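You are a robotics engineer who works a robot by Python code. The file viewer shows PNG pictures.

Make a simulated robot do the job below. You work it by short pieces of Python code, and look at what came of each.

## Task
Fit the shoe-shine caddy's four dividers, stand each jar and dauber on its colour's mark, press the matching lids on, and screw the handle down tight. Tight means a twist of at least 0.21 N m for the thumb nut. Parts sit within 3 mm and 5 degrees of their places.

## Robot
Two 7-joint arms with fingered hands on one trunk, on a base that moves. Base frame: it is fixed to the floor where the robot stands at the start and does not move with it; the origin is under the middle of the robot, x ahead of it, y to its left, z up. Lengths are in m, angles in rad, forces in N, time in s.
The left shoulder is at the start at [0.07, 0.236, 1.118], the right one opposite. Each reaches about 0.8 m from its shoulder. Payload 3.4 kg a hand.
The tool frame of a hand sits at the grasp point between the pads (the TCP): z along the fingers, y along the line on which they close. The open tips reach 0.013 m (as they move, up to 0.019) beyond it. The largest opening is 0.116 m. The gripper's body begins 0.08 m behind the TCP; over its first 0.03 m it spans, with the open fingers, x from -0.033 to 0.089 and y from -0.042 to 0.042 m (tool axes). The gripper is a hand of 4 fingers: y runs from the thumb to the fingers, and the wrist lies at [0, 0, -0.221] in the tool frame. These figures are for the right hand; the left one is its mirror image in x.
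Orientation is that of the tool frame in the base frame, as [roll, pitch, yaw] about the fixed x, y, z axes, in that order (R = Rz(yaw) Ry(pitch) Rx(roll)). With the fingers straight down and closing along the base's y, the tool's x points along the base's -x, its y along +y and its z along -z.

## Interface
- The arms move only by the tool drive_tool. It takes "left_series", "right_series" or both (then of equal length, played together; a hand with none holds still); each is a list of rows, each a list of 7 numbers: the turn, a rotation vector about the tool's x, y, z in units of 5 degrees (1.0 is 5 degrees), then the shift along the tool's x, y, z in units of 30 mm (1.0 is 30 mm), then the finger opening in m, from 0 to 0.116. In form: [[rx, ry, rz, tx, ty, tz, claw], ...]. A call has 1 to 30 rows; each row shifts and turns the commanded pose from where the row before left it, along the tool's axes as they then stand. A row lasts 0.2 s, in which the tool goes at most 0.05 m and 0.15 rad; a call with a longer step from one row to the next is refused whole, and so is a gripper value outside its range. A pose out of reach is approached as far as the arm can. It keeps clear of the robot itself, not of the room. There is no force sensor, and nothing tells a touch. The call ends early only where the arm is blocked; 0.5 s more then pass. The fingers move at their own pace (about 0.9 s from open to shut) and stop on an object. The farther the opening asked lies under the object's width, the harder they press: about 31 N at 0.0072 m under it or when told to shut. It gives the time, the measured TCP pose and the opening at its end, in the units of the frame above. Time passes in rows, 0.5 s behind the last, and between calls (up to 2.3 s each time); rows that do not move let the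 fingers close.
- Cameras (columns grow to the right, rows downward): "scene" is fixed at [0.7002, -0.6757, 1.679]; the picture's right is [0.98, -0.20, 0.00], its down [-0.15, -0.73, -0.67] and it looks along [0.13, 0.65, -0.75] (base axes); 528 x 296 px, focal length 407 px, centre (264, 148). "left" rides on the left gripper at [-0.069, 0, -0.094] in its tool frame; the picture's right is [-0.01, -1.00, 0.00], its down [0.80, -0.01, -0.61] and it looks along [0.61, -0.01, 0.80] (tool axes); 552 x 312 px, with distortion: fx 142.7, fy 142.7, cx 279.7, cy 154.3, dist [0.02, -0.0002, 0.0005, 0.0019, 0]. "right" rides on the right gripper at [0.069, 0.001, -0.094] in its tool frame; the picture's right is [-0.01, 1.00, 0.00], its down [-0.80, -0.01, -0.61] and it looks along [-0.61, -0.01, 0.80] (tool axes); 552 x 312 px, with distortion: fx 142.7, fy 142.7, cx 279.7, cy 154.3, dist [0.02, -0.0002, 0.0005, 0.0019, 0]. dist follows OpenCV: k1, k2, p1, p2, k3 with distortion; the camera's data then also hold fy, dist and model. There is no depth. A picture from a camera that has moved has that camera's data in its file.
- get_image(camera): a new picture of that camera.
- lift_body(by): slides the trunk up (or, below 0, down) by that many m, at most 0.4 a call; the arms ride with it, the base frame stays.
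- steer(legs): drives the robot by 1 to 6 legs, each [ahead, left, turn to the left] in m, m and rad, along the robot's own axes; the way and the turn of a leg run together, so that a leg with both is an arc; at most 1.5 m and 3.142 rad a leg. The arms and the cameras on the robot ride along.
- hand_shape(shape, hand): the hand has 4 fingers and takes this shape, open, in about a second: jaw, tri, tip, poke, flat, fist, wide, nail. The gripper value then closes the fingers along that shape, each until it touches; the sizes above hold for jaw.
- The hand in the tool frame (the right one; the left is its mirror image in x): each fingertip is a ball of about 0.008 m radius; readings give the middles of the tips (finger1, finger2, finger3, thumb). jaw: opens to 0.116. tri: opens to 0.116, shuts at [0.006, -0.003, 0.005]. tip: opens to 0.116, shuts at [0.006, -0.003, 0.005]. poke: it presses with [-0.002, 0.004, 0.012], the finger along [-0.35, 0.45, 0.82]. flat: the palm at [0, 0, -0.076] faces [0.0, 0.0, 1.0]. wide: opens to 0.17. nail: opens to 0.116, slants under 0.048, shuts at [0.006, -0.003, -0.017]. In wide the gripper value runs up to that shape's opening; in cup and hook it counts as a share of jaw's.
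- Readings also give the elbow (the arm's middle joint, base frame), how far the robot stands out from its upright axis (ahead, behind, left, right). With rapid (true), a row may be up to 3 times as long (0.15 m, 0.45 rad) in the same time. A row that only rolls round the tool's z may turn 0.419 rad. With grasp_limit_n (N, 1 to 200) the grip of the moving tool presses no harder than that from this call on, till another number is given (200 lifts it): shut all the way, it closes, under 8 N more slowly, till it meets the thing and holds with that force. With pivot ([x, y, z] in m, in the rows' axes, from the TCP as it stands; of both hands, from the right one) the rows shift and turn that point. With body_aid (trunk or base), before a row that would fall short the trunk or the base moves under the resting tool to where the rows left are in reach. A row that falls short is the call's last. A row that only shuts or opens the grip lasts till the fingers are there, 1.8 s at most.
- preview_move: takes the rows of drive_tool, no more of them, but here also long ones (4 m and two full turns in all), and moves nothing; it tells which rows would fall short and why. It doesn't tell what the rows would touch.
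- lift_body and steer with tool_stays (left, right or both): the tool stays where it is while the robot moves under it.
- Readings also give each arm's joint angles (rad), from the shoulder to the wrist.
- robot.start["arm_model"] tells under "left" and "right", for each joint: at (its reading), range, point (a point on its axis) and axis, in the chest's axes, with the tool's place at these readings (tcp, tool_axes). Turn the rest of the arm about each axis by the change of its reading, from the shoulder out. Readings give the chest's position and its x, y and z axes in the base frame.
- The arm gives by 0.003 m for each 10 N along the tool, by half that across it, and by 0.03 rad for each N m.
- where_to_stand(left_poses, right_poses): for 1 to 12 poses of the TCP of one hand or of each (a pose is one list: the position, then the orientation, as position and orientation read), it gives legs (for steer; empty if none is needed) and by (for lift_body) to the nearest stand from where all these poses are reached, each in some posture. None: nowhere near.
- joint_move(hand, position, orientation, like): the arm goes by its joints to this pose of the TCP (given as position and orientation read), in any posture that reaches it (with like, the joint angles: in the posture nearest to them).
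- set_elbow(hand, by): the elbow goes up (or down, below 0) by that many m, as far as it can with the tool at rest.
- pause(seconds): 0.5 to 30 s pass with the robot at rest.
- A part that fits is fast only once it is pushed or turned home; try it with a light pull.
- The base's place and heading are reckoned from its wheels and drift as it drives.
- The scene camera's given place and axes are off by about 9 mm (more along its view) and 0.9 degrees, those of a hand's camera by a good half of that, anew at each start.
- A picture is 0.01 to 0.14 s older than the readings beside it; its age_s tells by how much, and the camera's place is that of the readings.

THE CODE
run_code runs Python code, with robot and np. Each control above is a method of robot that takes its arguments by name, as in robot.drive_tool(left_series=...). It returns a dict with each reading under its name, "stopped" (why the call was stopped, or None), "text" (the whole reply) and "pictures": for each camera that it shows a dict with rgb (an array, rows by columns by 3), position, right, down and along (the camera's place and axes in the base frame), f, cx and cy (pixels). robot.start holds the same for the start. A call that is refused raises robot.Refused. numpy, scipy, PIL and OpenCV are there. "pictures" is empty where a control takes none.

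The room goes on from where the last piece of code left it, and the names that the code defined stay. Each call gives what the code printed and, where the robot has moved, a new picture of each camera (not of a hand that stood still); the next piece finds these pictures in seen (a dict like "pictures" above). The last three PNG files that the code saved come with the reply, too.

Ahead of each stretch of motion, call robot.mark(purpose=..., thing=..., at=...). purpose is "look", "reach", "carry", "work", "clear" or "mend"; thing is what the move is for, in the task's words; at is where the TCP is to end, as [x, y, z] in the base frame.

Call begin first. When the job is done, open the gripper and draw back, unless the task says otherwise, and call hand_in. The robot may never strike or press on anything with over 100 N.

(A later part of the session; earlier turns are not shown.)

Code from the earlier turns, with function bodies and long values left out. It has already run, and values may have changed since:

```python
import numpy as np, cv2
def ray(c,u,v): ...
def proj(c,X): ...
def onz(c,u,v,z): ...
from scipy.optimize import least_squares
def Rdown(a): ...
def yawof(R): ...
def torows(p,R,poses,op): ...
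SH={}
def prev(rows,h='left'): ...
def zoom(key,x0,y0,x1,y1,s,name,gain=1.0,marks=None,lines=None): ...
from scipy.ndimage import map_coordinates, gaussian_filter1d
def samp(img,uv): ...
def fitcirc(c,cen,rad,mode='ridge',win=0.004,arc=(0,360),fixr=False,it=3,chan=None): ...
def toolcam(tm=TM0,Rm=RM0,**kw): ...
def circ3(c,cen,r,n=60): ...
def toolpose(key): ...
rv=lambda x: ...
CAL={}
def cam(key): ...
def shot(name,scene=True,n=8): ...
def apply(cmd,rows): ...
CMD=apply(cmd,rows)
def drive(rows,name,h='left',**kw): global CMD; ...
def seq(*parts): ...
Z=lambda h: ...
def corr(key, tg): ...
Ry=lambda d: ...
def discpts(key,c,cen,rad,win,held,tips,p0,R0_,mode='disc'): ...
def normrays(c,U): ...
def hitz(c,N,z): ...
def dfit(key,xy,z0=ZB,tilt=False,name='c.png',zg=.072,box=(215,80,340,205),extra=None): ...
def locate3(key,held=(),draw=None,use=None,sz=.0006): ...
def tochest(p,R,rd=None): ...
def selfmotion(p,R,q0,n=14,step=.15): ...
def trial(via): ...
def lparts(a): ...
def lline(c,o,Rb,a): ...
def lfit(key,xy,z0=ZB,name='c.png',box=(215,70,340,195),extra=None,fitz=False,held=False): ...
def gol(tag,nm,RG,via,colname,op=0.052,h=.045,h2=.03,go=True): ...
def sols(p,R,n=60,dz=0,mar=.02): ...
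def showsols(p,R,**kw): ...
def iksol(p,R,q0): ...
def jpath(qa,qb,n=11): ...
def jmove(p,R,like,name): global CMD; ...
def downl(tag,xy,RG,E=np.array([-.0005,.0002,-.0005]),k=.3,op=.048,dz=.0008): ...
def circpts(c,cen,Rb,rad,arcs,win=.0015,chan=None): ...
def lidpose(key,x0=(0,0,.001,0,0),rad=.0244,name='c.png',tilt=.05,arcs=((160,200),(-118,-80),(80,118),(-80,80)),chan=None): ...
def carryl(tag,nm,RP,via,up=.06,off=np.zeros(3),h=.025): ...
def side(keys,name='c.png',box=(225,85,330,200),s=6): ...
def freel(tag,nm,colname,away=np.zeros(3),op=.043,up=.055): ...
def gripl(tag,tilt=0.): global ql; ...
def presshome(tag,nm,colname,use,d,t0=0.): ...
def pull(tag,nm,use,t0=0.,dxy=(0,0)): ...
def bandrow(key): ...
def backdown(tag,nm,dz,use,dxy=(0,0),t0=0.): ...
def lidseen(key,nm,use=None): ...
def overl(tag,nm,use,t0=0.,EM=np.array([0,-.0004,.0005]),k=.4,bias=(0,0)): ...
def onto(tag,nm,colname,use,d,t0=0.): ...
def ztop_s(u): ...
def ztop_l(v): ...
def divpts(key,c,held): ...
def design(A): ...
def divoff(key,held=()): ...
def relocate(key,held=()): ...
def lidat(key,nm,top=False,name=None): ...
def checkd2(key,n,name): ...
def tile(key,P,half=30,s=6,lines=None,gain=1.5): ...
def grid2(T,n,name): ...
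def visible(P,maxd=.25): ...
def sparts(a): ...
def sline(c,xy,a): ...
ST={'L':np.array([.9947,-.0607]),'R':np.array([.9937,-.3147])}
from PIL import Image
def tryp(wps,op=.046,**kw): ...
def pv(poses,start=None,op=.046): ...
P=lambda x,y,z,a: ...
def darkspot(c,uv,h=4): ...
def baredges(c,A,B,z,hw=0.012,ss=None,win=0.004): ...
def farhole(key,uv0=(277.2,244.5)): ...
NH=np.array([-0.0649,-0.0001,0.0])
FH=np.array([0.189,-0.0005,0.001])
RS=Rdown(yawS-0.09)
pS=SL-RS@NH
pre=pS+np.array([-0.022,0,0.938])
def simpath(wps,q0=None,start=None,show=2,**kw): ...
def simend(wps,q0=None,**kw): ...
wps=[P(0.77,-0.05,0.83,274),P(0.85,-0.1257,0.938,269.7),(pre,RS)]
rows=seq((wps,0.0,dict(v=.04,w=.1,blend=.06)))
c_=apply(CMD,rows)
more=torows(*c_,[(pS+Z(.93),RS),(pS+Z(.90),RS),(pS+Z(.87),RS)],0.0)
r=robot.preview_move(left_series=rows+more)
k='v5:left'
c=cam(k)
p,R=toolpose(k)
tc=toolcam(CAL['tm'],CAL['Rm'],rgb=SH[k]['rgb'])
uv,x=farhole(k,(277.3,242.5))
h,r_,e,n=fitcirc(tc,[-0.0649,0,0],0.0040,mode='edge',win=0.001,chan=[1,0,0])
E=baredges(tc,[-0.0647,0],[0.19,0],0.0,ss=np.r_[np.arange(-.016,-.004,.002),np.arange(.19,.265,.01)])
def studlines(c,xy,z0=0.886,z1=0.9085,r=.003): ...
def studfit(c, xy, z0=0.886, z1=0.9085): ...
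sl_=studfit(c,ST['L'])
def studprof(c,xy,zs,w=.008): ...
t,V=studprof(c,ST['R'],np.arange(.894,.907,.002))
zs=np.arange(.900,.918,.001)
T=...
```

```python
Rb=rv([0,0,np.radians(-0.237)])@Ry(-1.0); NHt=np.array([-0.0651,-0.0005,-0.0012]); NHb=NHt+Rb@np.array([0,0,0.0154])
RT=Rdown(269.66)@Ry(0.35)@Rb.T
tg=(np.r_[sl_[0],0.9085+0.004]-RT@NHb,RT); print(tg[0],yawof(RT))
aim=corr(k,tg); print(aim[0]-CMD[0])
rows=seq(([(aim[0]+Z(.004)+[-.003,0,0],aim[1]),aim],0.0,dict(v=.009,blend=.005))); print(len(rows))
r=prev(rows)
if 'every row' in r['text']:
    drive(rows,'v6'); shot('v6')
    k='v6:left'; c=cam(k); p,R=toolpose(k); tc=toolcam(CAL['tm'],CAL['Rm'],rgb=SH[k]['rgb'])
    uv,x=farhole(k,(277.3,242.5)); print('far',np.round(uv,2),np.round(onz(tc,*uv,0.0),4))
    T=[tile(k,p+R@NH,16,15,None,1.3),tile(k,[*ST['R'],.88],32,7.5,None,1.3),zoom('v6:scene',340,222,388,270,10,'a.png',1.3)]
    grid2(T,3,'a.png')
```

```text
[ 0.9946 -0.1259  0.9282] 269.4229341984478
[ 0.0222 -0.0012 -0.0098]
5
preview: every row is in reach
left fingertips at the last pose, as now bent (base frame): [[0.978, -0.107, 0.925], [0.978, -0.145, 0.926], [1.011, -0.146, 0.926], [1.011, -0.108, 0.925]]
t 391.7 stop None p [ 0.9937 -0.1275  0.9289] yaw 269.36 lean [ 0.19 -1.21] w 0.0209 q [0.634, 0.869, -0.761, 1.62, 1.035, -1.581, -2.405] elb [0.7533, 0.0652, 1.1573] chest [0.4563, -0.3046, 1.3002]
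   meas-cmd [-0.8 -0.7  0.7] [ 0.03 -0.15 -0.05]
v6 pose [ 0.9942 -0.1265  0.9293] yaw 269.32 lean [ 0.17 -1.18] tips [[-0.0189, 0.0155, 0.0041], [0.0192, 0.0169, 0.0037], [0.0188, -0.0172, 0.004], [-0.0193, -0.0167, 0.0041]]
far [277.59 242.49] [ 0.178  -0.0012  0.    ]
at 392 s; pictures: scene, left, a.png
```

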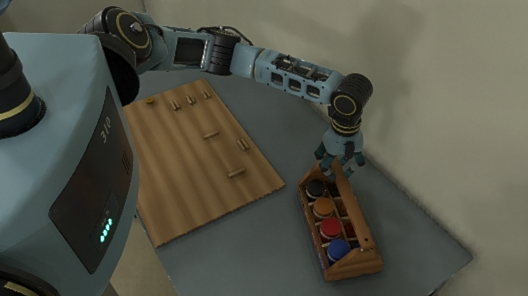

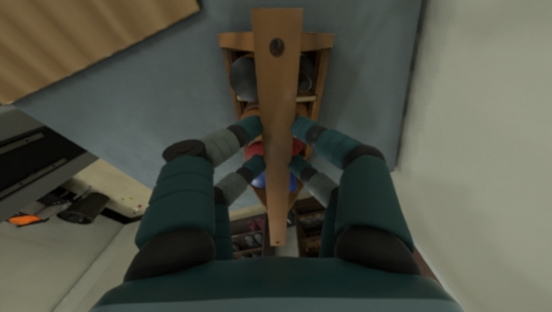

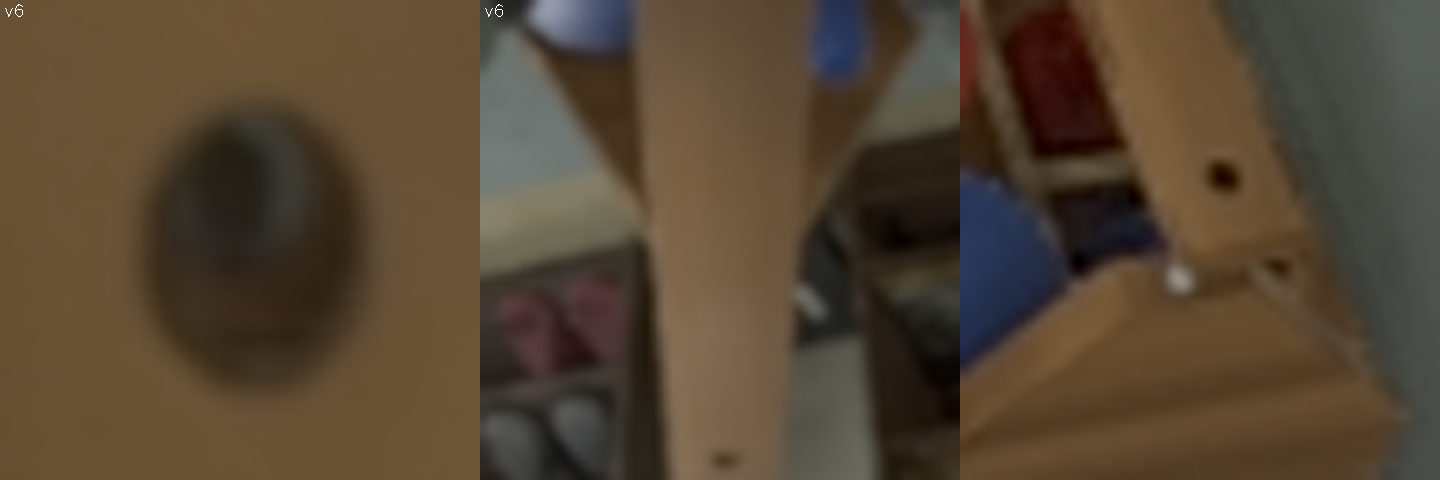

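```python
def edgescan(c,P0,d,w=.005,n=51,sig=3,chan=None,sign=1):
    t=np.linspace(-w,w,n); V=samp(c['rgb'],proj(c,np.array(P0)+t[:,None]*np.array(d))).reshape(n,3); g=gaussian_filter1d(V,sig,axis=0,order=1,mode='nearest')
    s=np.linalg.norm(g,axis=1) if chan is None else sign*(g@np.array(chan,float)); j=s[1:-1].argmax()+1; den=min(s[j-1]-2*s[j]+s[j+1],-1e-9)
    return t[j]+np.clip(.5*(s[j-1]-s[j+1])/den,-1,1)*(t[1]-t[0]),s[j]
def gableR(c,show=True):
    out=[]
    for z in np.arange(.835,.872,.004):
        hw=0.013+(0.886-z)*0.87; row=[z]
        for sg in(-1,1):
            P0=np.array([ST['R'][0]+sg*hw,-0.322,z]); t,s=edgescan(c,P0,[sg,0,0],w=.009,chan=[-.3,0,1]); row+=[sg*(hw+t),s]
        out.append(row)
    out=np.array(out)
    if show: print(np.round(np.c_[out[:,0],out[:,1]*1000,out[:,3]*1000,(out[:,1]+out[:,3])*500,out[:,2],out[:,4]],3))
    return out
o=gableR(c)
def gableL(c):
    out=[]
    for sg in(-1,1):
        out.append([sg*.066+sg*edgescan(c,[ST['L'][0]+sg*.066,ST['L'][1]+dy,.83],[sg,0,0],w=.006,chan=[-1,0,1])[0] for dy in(-.004,0,.004)])
    o2=[edgescan(c,[ST['L'][0]+dx,ST['L'][1]+.0075,.886-(abs(dx)-.013)/.87],[0,1,0],w=.004,chan=[-1,0,1])[0] for dx in(-.055,-.045,-.035,-.025,.025,.035,.045,.055)]
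    print(np.round(np.array(out)*1000,1),np.round(np.array(o2)*1000,1))
gableL(c); gableL(cam('v5:left'))
h,r_,e,n=fitcirc(tc,[-0.0651,-0.0005,-0.0012],0.0041,mode='edge',win=0.001,chan=[1,0,0]); print('near hole',np.round(h,4),r_,e,n)
hb=p+R@(h+Rb@[0,0,.0154]); print('hole bottom',hb)
s_,rs_,e,n=fitcirc(c,[hb[0]-.0006,hb[1]+.0009,.9085],0.003,mode='edge',win=0.001,fixr=True,chan=[.5,0,-1]); print('stud',s_,e,n,(s_-hb)*1000)
a=np.asarray(SH[k]['rgb'],float); bb=np.clip((a[...,2]/np.maximum(a[...,0],1)-.4)*400,0,255); 
T=[tile(k,p+R@NH,12,25,[circ3(tc,h,r_),circ3(c,s_,.003),circ3(c,hb,.0042)],1.8)]
u,v=proj(c,p+R@NH)[0]; T.append(zoom(np.dstack([bb]*3),int(u-12),int(v-12),int(u-12)+24,int(v-12)+24,25,'b.png',1,lines=[circ3(c,s_,.003)]))
grid2(T,2,'a.png')
zoom(k,210,20,345,125,9,'b.png',1.5)
```

```text
[[  0.835 -49.726  49.033  -0.347   0.879   0.231]
 [  0.839 -46.066  45.926  -0.07    1.35    0.318]
 [  0.843 -42.743  42.815   0.036   1.909   0.539]
 [  0.847 -39.536  40.553   0.508   2.102   0.196]
 [  0.851 -36.168  42.546   3.189   2.335   0.157]
 [  0.855 -32.899  39.81    3.455   2.283   0.144]
 [  0.859 -29.693  39.886   5.097   1.956   0.1  ]
 [  0.863 -25.797  24.565  -0.616   1.569   0.357]
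 [  0.867 -23.501  28.084   2.292   1.443   0.065]
 [  0.871 -23.358  27.391   2.016   0.761   0.89 ]]
[[-60.9 -60.9 -60.8]
 [ 60.8  60.7  60.7]] [-1.6 -1.4 -1.2 -1.2 -1.4 -1.7 -1.8 -2.1]
[[-61.5 -61.5 -61.5]
 [ 60.6  60.6  60.7]] [-2.1 -1.9 -1.6 -3.4 -2.  -2.2 -2.5 -3.1]
near hole [-0.0649 -0.0003 -0.0012] 0.0038450198167891934 5.306599098998618e-05 72
hole bottom [ 0.9953 -0.0617  0.9137]
stud [ 0.9944 -0.0604  0.9085] 0.00024899731111419077 71 [-0.9133  1.3758 -5.2231]
at 392 s; pictures: a.png, b.png
```

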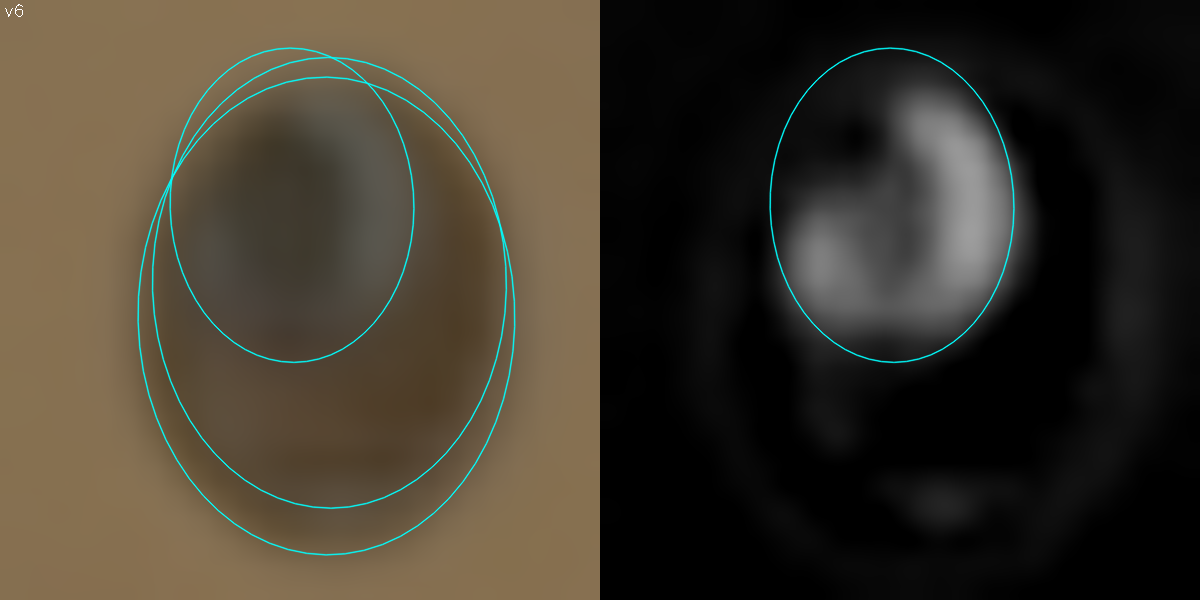

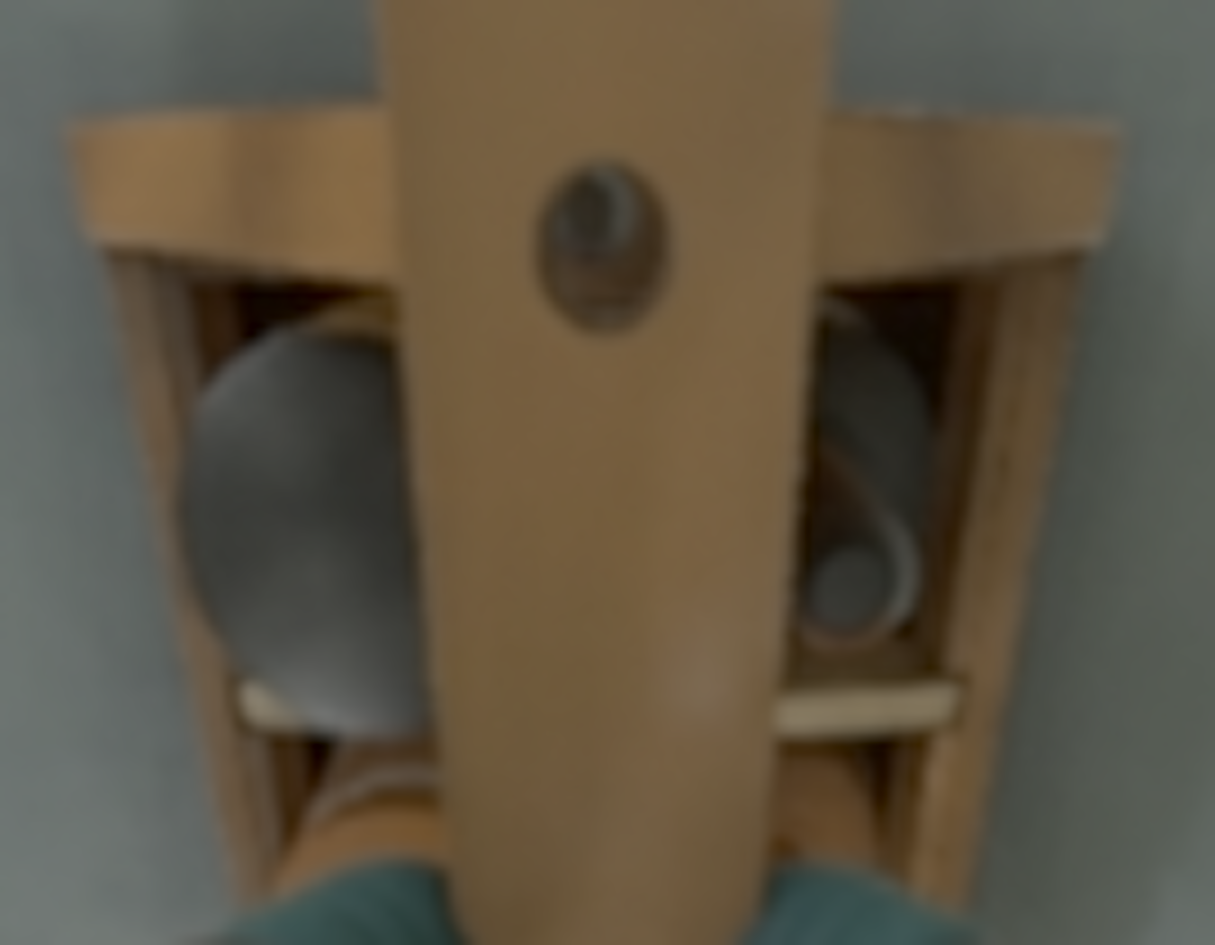

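```python
def barstate(k,guess=(0,0)):
    c=cam(k); p,R=toolpose(k); tc=toolcam(CAL['tm'],CAL['Rm'],rgb=SH[k]['rgb'])
    uv,x=farhole(k,(277.3,242.5)); o,d=ray(tc,*uv); h,r_,e,n=fitcirc(tc,[-0.0651,-0.0005,-0.0012],0.0041,mode='edge',win=0.001,chan=[1,0,0])
    f=o+d*(h[0]+0.2525-o[0])/d[0]
    E=baredges(tc,[-0.0647,0],[0.19,0],0.0,ss=np.arange(.2,.245,.005)); fy=np.median(E[:,1]+E[:,2])/2
    hb=p+R@(h+Rb@[0,0,.0154]); fb=p+R@(f+Rb@[0,0,.0154])
    s_,rs_,e,n=fitcirc(c,[hb[0]+guess[0],hb[1]+guess[1],.9085],0.003,mode='edge',win=0.001,fixr=True,chan=[.5,0,-1])
    g_=gableR(c,False); gl=g_[:,1]; m=slice(0,4); gx=np.median((g_[m,1]+g_[m,3])/2)
    print(k,'near(tool)',np.round(h*1000,1),'far(tool)',np.round(f*1000,1),'edge y',round(fy*1000,1),'row',round(uv[1],2)); print('  hb',hb,'fb',fb,'stud-hb',np.round((s_-hb)*1000,1),'stud-ST',np.round((s_[:2]-ST['L'])*1000,1),'gableR',round(gx*1000,1),'left slope',np.round(gl[2:7].mean()*1000,1))
    a=np.asarray(SH[k]['rgb'],float); bb=np.clip((a[...,2]/np.maximum(a[...,0],1)-.4)*400,0,255); u,v=proj(c,p+R@NH)[0]
    T=[tile(k,p+R@NH,12,20,None,1.8),zoom(np.dstack([bb]*3),int(u-12),int(v-12),int(u-12)+24,int(v-12)+24,20,'b.png',1,lines=[circ3(c,s_,.003),circ3(c,hb,.0042)]),zoom(k[:-4]+'scene',340,222,388,270,10,'b.png',1.3)]
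    grid2(T,3,'a.png'); return hb,fb,s_,gx
hb,fb,s_,gx=barstate('v6:left',(-.0009,.0013))
dn=s_[:2]-hb[:2]; df=ST['R'][0]+gx-0.0002-fb[0]; dyaw=(df-dn[0])/0.254; print(dn,df,np.degrees(dyaw))
def barmove(hb,dn,dyaw,dz,dp=0.):
    p,R=CMD; Q=rv([0,0,dyaw])@rv(R[:,1]*np.radians(dp)); pv_=p+R@NHb
    return pv_+Q@(p-pv_)+np.r_[dn,dz],Q@R
aim=barmove(hb,dn,dyaw,-0.003); print(aim[0]-CMD[0])
rows=seq(([aim],0.0,dict(v=.003))); print(len(rows)); drive(rows,'v7'); shot('v7'); hb,fb,s_,gx=barstate('v7:left')
```

```text
v6:left near(tool) [-64.9  -0.3  -1.2] far(tool) [187.6  -1.2   3.6] edge y -1.5 row 242.49
  hb [ 0.9953 -0.0617  0.9137] fb [ 0.9932 -0.3143  0.9141] stud-hb [-0.9  1.4 -5.2] stud-ST [-0.3  0.4] gableR -0.0 left slope -36.2
[-0.0009  0.0014] 0.0002753590139955575 0.26821089623156125
[-0.0006  0.0014 -0.003 ]
2
t 392.4 stop None p [ 0.9945 -0.1265  0.9255] yaw 269.76 lean [ 0.2 -1.2] w 0.0209 q [0.625, 0.873, -0.761, 1.62, 1.031, -1.574, -2.4] elb [0.7517, 0.069, 1.1547] chest [0.4561, -0.3045, 1.3002]
   meas-cmd [ 0.6 -1.1  0.3] [ 0.03 -0.15  0.08]
v7 pose [ 0.9944 -0.1259  0.9262] yaw 269.79 lean [ 0.24 -1.17] tips [[-0.0189, 0.0155, 0.0041], [0.0192, 0.0169, 0.0037], [0.0188, -0.0172, 0.004], [-0.0193, -0.0167, 0.0041]]
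v7:left near(tool) [-64.9  -0.3  -1.2] far(tool) [187.6  -1.2   3.7] edge y -1.5 row 242.44
  hb [ 0.995  -0.0611  0.9107] fb [ 0.995  -0.3136  0.9109] stud-hb [ 0.7 -0.1 -2.2] stud-ST [ 1.  -0.5] gableR 0.2 left slope -35.9
at 392 s; pictures: scene, left, b.png, a.png
```

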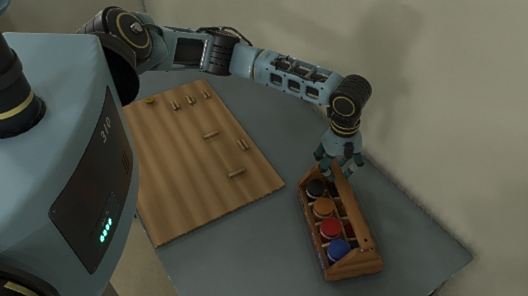

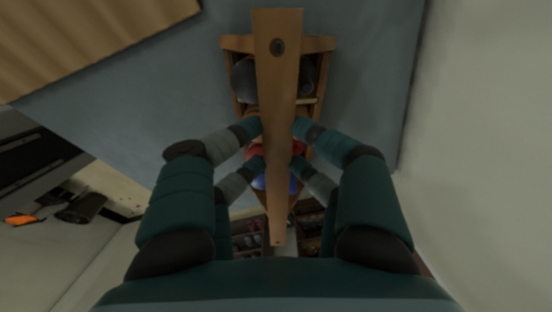

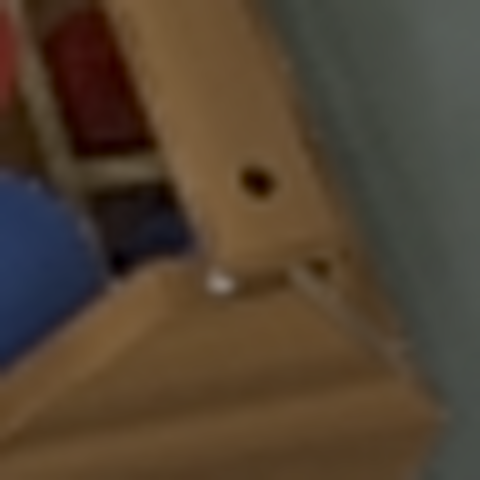

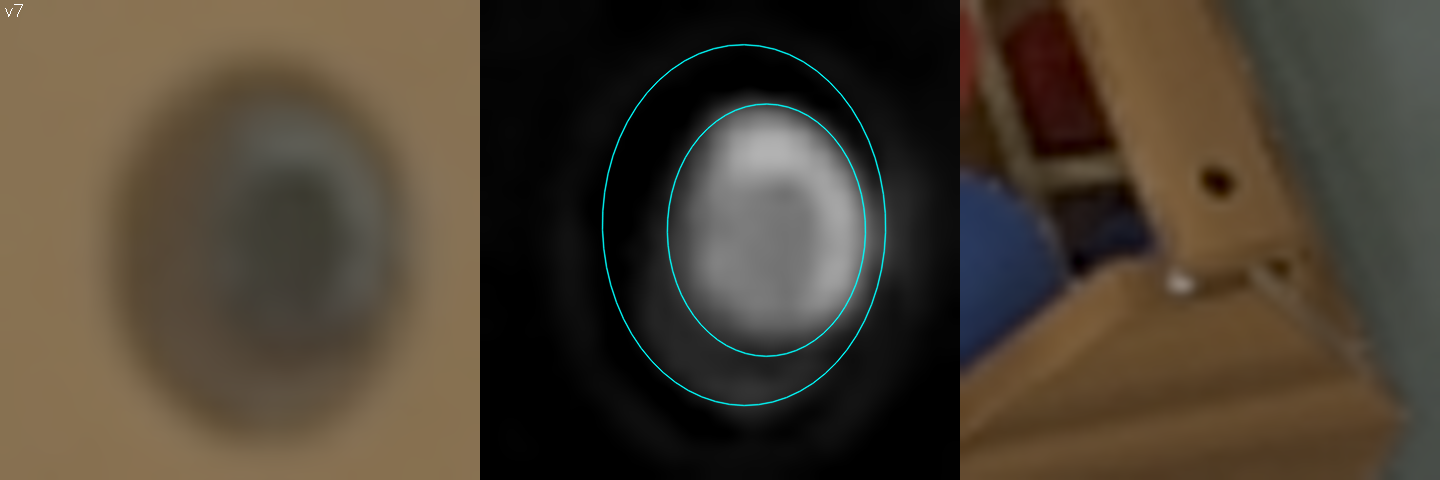

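```python
aim=barmove(hb,np.array([.0004,0]),np.radians(-.25),-0.0012)
rows=seq(([aim],0.0,dict(v=.003))); drive(rows,'v8'); shot('v8'); hb,fb,s_,gx=barstate('v8:left')
```

```text
t 393.1 stop None p [ 0.9933 -0.1256  0.9232] yaw 269.42 lean [-0.05 -1.32] w 0.0209 q [0.623, 0.871, -0.761, 1.613, 1.037, -1.569, -2.41] elb [0.7507, 0.0655, 1.1562] chest [0.4561, -0.3045, 1.3002]
   meas-cmd [-0.7 -0.2 -0.8] [-0.08  0.09 -0.01]
v8 pose [ 0.9939 -0.1254  0.9235] yaw 269.42 lean [ 0.   -1.37] tips [[-0.0189, 0.0155, 0.0041], [0.0192, 0.0169, 0.0037], [0.0188, -0.0172, 0.004], [-0.0193, -0.0167, 0.0041]]
v8:left near(tool) [-64.9  -0.3  -1.2] far(tool) [187.6  -1.3   3.8] edge y -1.4 row 242.4
  hb [ 0.9949 -0.0606  0.9077] fb [ 0.9933 -0.3131  0.9088] stud-hb [ 0.4 -0.   0.8] stud-ST [0.6 0.1] gableR 1.4 left slope -35.7
at 393 s; pictures: scene, b.png, a.png
```

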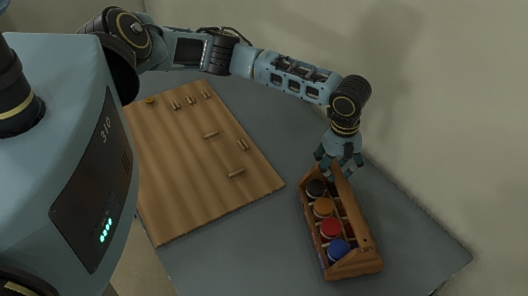

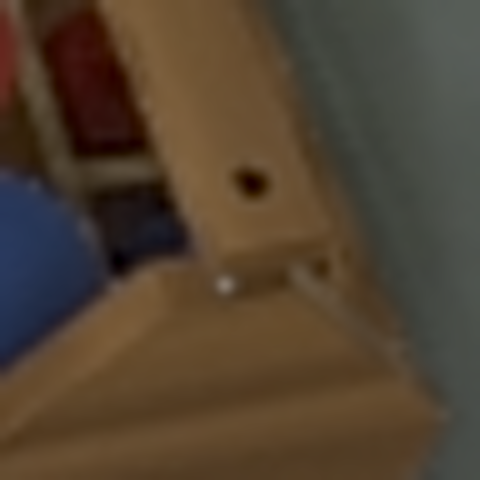

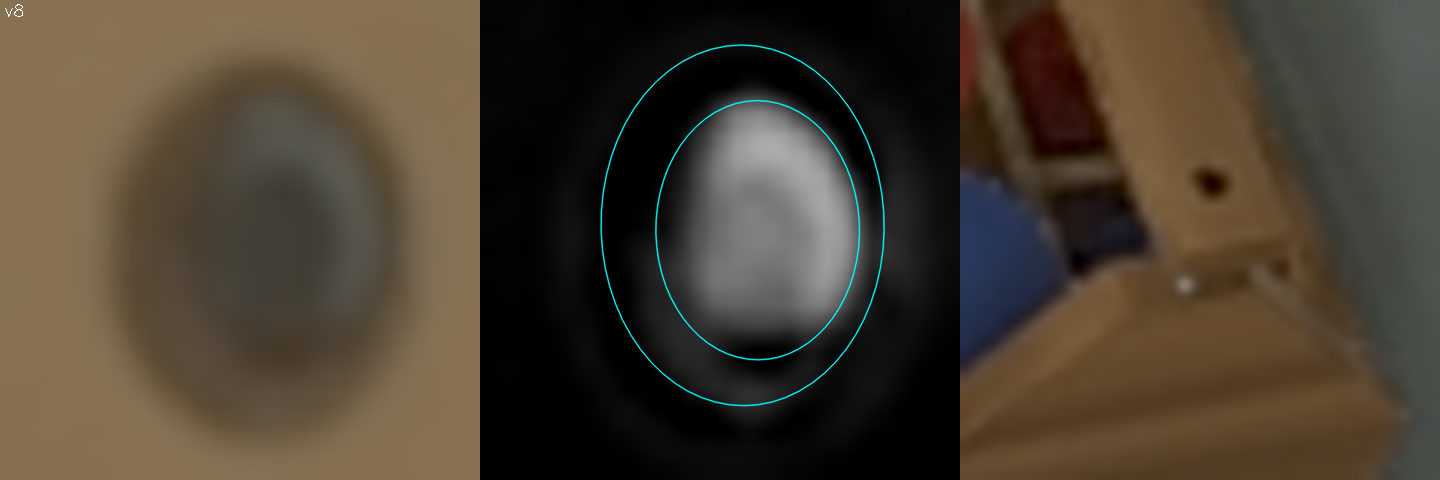

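```python
def gableR2(k,pr=False):
    c=cam(k); out=[]
    for z in np.arange(.822,.866,.003):
        hw=0.0497-(z-.835)*.845; row=[z]
        for sg in(-1,1):
            t,s=edgescan(c,[ST['R'][0]+sg*hw,-0.322,z],[sg,0,0],w=.004,n=41,sig=3); row+=[sg*(hw+t),s]
        out.append(row)
    out=np.array(out); m=(out[:,1]+out[:,3])*500
    print(k,np.round(m,1),'median',np.round(np.median(m),2))
    if pr: print(np.round(out[:,[2,4]].T,1))
    return np.median(m)/1000
for kk in['v6:left','v7:left','v8:left']: gableR2(kk,kk=='v8:left')
c=cam('v8:left'); L=[proj(c,[[ST['R'][0]+sg*(0.0497-(z-.835)*.845),-0.322,z] for z in(.82,.87)]) for sg in(-1,1)]
zoom('v8:left',245,170,310,250,14,'a.png',1.6,lines=L)
```

```text
v6:left [-0.2 -0.2 -0.2 -0.2 -0.2 -0.1  0.1 -0.  -0.3  1.5  1.4  0.8  1.2  1.5  1.4] median -0.04
v7:left [-0.1 -0.   0.1  0.2  0.2  0.3  0.4  0.2  2.4  2.6  2.6  2.8  2.9  2.6 -0.5] median 0.32
v8:left [ 0.1  0.1  0.   0.1  0.2  0.2  3.2  1.2  1.4  2.1  2.3  2.5  2.9  2.8 -0.5] median 1.23
[[0.6 0.6 0.6 0.8 1.3 1.6 1.7 2.  2.5 2.5 2.7 2.8 2.6 3.5 3.8]
 [0.5 0.6 0.8 1.1 1.4 1.3 0.5 1.7 2.  2.2 2.9 2.3 1.8 1.2 0.7]]
at 393 s; pictures: a.png
```

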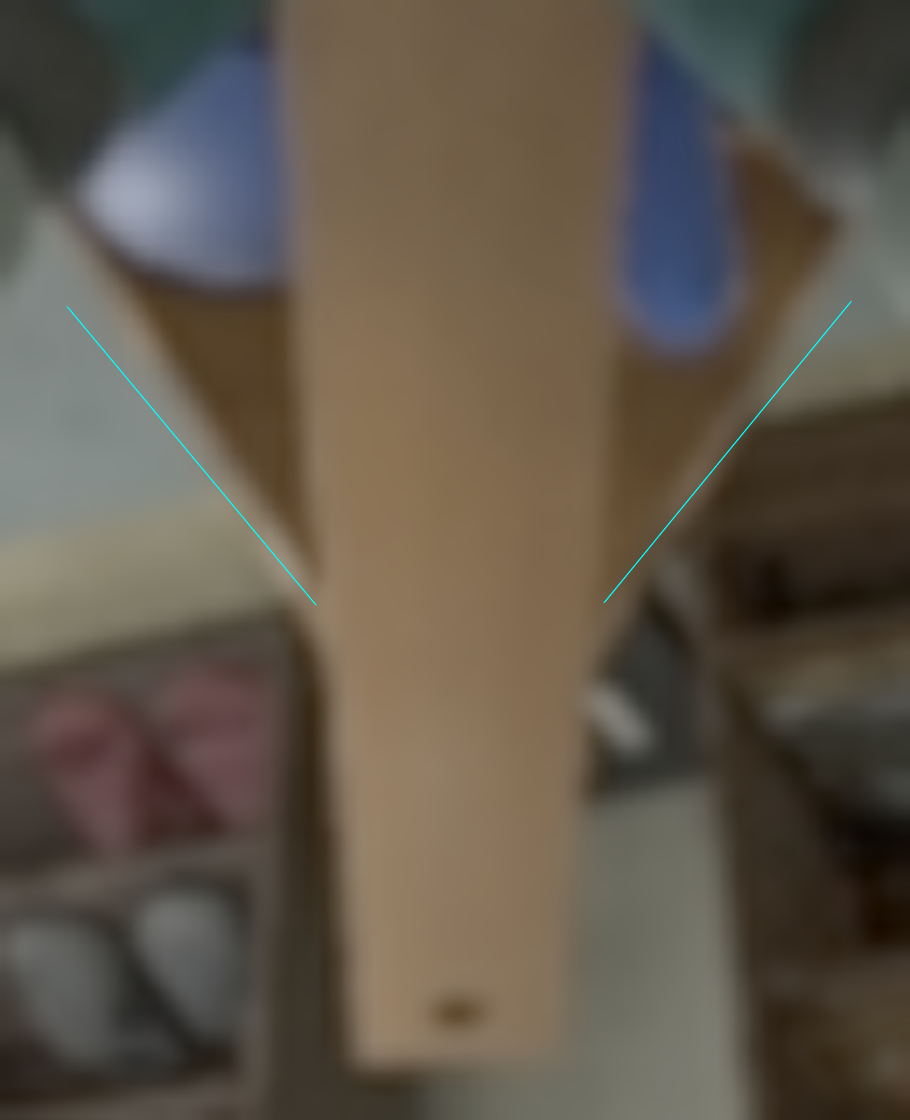

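```python
aim=barmove(hb,np.array([.0003,0]),0,-0.009)
rows=seq(([aim],0.0,dict(v=.003,ease=False))); drive(rows,'v9'); shot('v9'); hb,fb,s_,gx=barstate('v9:left'); gableR2('v9:left')
```

```text
t 394.3 stop None p [ 0.9937 -0.1259  0.9157] yaw 269.42 lean [-0.05 -1.32] w 0.0209 q [0.618, 0.862, -0.768, 1.595, 1.026, -1.553, -2.416] elb [0.7515, 0.0649, 1.1565] chest [0.4561, -0.3045, 1.3002]
   meas-cmd [-0.6 -0.5  0.7] [-0.08  0.09 -0.01]
v9 pose [ 0.9939 -0.1255  0.9152] yaw 269.37 lean [-0.01 -1.31] tips [[-0.0189, 0.0155, 0.0041], [0.0192, 0.0169, 0.0037], [0.0188, -0.0172, 0.004], [-0.0193, -0.0167, 0.0041]]
v9:left near(tool) [-64.9  -0.3  -1.2] far(tool) [187.6  -1.3   3.8] edge y -1.4 row 242.36
  hb [ 0.9948 -0.0607  0.8996] fb [ 0.9931 -0.3132  0.9003] stud-hb [0.1 1.  8.9] stud-ST [0.2 1. ] gableR 1.8 left slope -36.3
v9:left [-0.2  2.8  2.8  3.2  0.6  0.7  0.8  0.7  0.9  1.8  1.8  1.6  2.8  3.1 -0.9] median 1.65
at 394 s; pictures: scene, left, b.png, a.png
```

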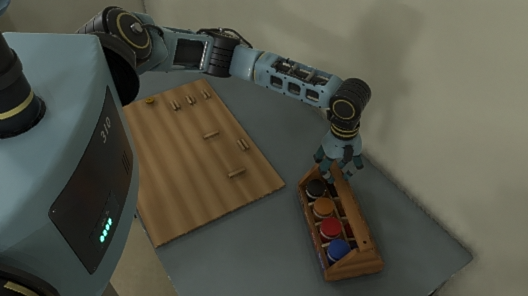

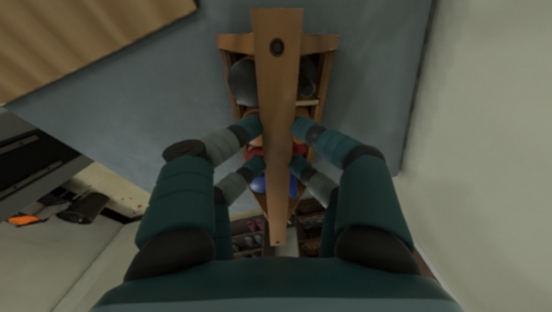

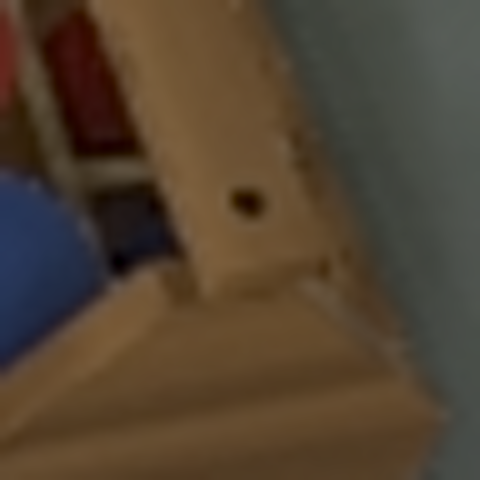

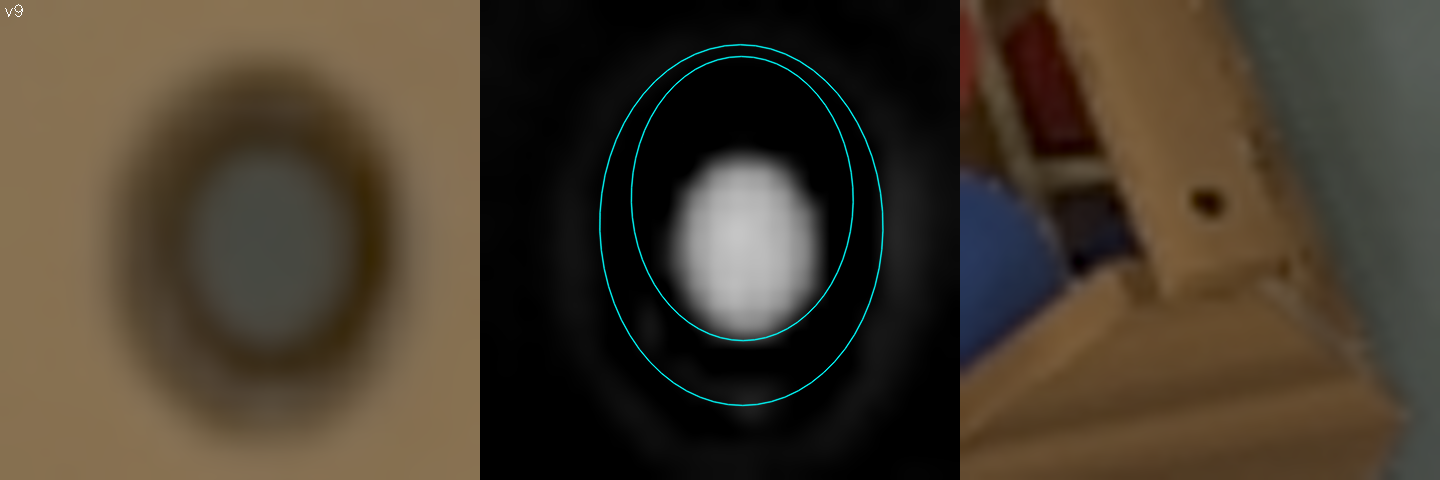

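```python
aim=barmove(hb,np.array([.0002,0]),0,-0.0140,dp=-0.15)
rows=seq(([aim],0.0,dict(v=.004))); drive(rows,'v10'); shot('v10'); hb,fb,s_,gx=barstate('v10:left')
zoom('v10:left',257,222,297,262,20,'b.png',1.3)
```

```text
t 395.7 stop None p [ 0.9945 -0.1251  0.9025] yaw 269.42 lean [-0.05 -1.32] w 0.0209 q [0.604, 0.852, -0.78, 1.571, 1.012, -1.522, -2.426] elb [0.7502, 0.0628, 1.148] chest [0.4561, -0.3046, 1.3002]
   meas-cmd [0.  0.3 1.7] [-0.23  0.09 -0.01]
v10 pose [ 0.9942 -0.1254  0.9023] yaw 269.42 lean [ 0.05 -1.31] tips [[-0.0189, 0.0155, 0.0041], [0.0192, 0.0169, 0.0037], [0.0188, -0.0172, 0.004], [-0.0193, -0.0167, 0.0041]]
v10:left near(tool) [-64.5  -0.6  -1.2] far(tool) [188.   -4.1   3.3] edge y -1.5 row 242.8
  hb [ 0.9955 -0.061   0.8867] fb [ 0.9964 -0.3136  0.8879] stud-hb [ 0.2  0.3 21.8] stud-ST [ 1. -0.] gableR 2.5 left slope -36.7
at 396 s; pictures: scene, left, a.png, b.png
```

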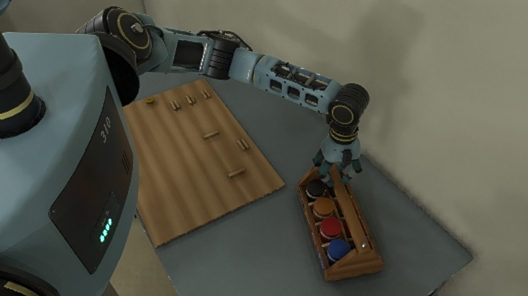

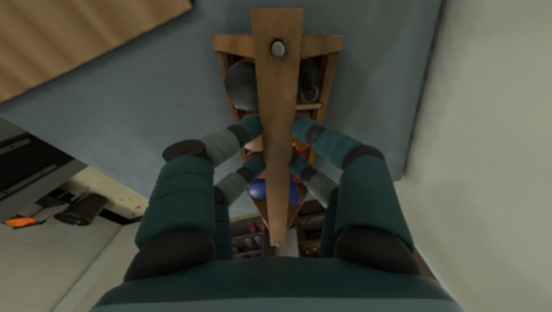

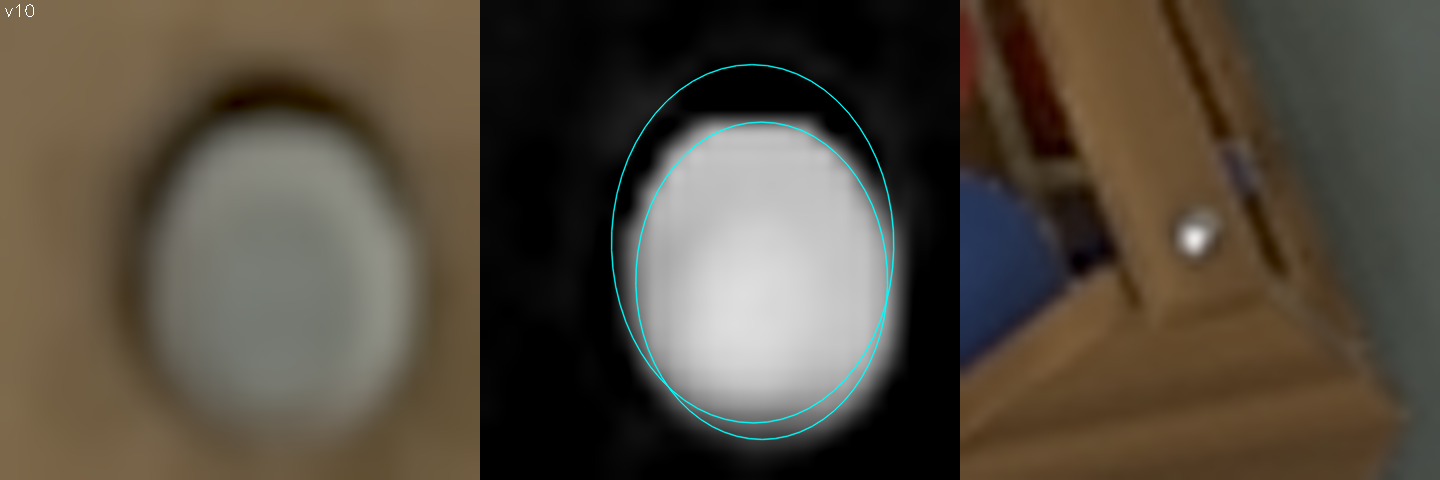

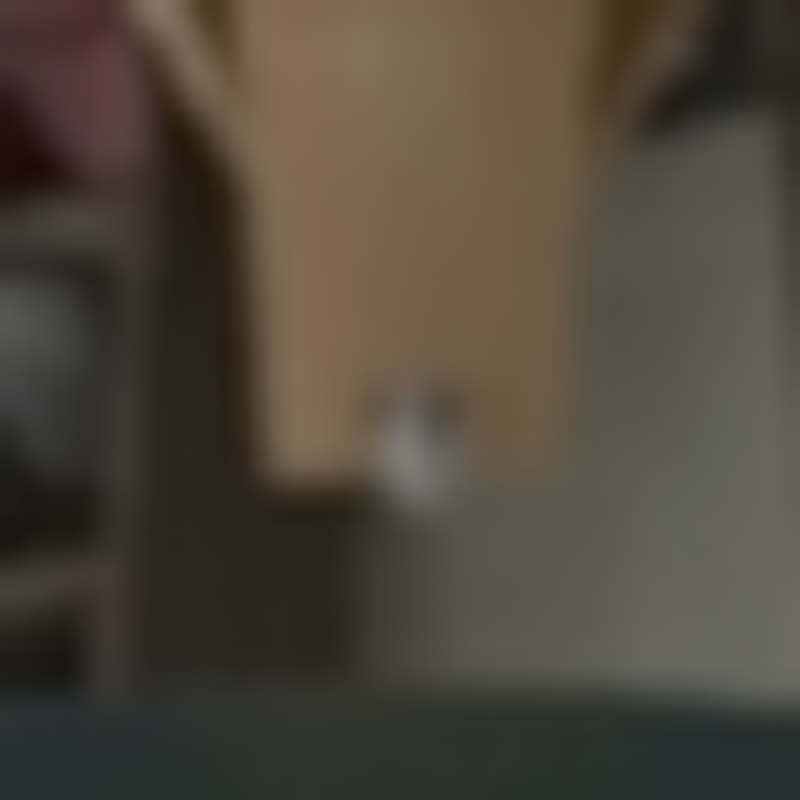

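```python
robot.mark(purpose='work',thing='handle',at=[0.9942,-0.1254,0.900])
aim=barmove(hb,np.array([0,0]),0,-0.003)
rows=seq(([aim],0.0,dict(v=.002,ease=False))); drive(rows,'v11'); shot('v11')
T=[zoom(k,257,222,297,262,12,'b.png',1.3) for k in('v10:left','v11:left')]+[zoom('v11:scene',346,228,386,268,12,'b.png',1.3)]+[zoom(k,247,2,307,62,8,'b.png',1.3) for k in('v10:left','v11:left')]+[zoom('v10:scene',346,228,386,268,12,'b.png',1.3)]
grid2(T,3,'b.png')
```

```text
t 396.5 stop None p [ 0.994  -0.1249  0.8984] yaw 269.42 lean [-0.05 -1.32] w 0.0209 q [0.602, 0.846, -0.782, 1.56, 1.009, -1.513, -2.429] elb [0.7478, 0.0627, 1.1491] chest [0.4561, -0.3045, 1.3002]
   meas-cmd [-0.5  0.5  0.6] [-0.23  0.09 -0.01]
v11 pose [ 0.9937 -0.1244  0.8989] yaw 269.40 lean [ 0.01 -1.3 ] tips [[-0.0189, 0.0155, 0.0041], [0.0192, 0.0169, 0.0037], [0.0188, -0.0172, 0.004], [-0.0193, -0.0167, 0.0041]]
at 397 s; pictures: scene, left, b.png
```

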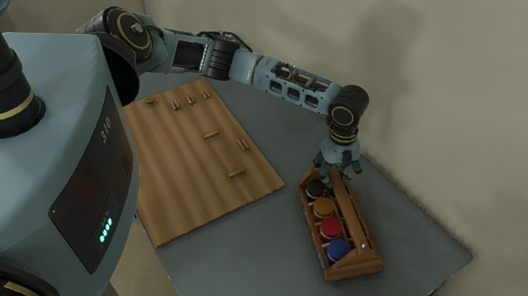

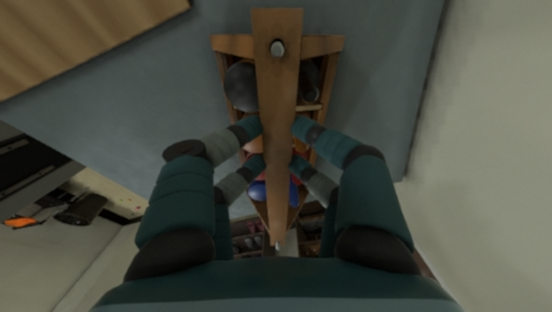

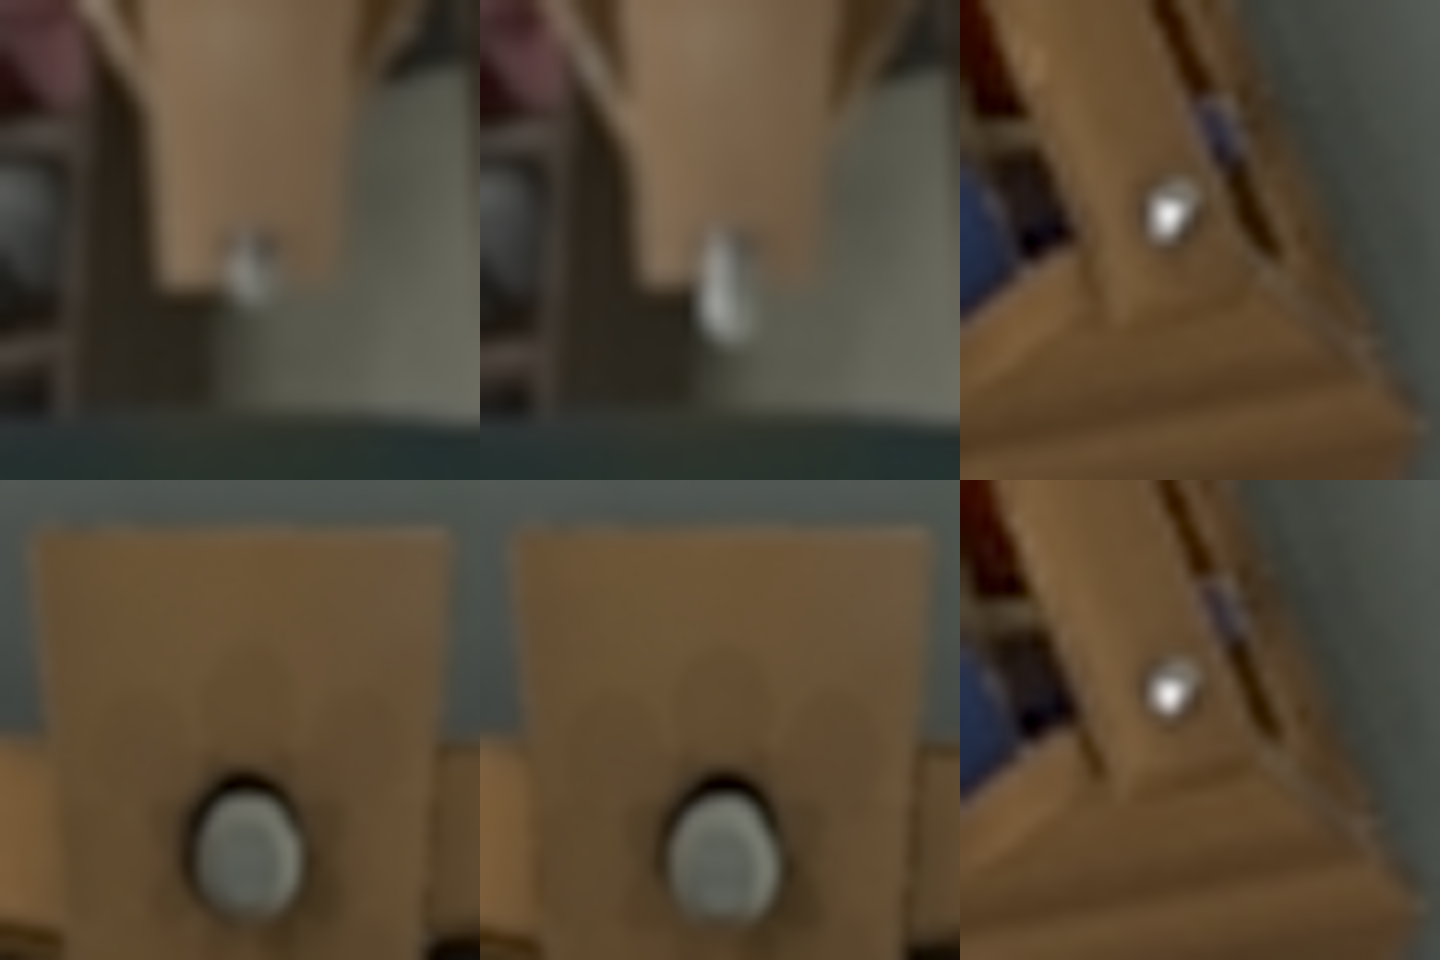

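```python
aim=barmove(hb,np.array([0.0003,-0.0003]),0,-0.003)
rows=seq(([aim],0.0,dict(v=.002,ease=False))); drive(rows,'v12'); shot('v12')
T=[zoom(k,257,222,297,262,12,'b.png',1.3) for k in('v11:left','v12:left')]+[zoom('v12:scene',346,228,386,268,12,'b.png',1.3)]+[zoom(k,247,2,307,62,8,'b.png',1.3) for k in('v11:left','v12:left')]+[zoom('v11:scene',346,228,386,268,12,'b.png',1.3)]
grid2(T,3,'b.png')
```

```text
t 397.2 stop None p [ 0.994  -0.125   0.8979] yaw 269.42 lean [-0.05 -1.32] w 0.0214 q [0.602, 0.843, -0.784, 1.555, 1.007, -1.511, -2.431] elb [0.7478, 0.0627, 1.1491] chest [0.4548, -0.3043, 1.3004]
   meas-cmd [-0.8  0.7  3.1] [-0.23  0.09 -0.01]
v12 pose [ 0.9937 -0.1245  0.8984] yaw 269.42 lean [ 0.03 -1.3 ] tips [[-0.0189, 0.0155, 0.0041], [0.0192, 0.0169, 0.0037], [0.0188, -0.0172, 0.004], [-0.0193, -0.0167, 0.0041]]
at 397 s; pictures: scene, b.png
```

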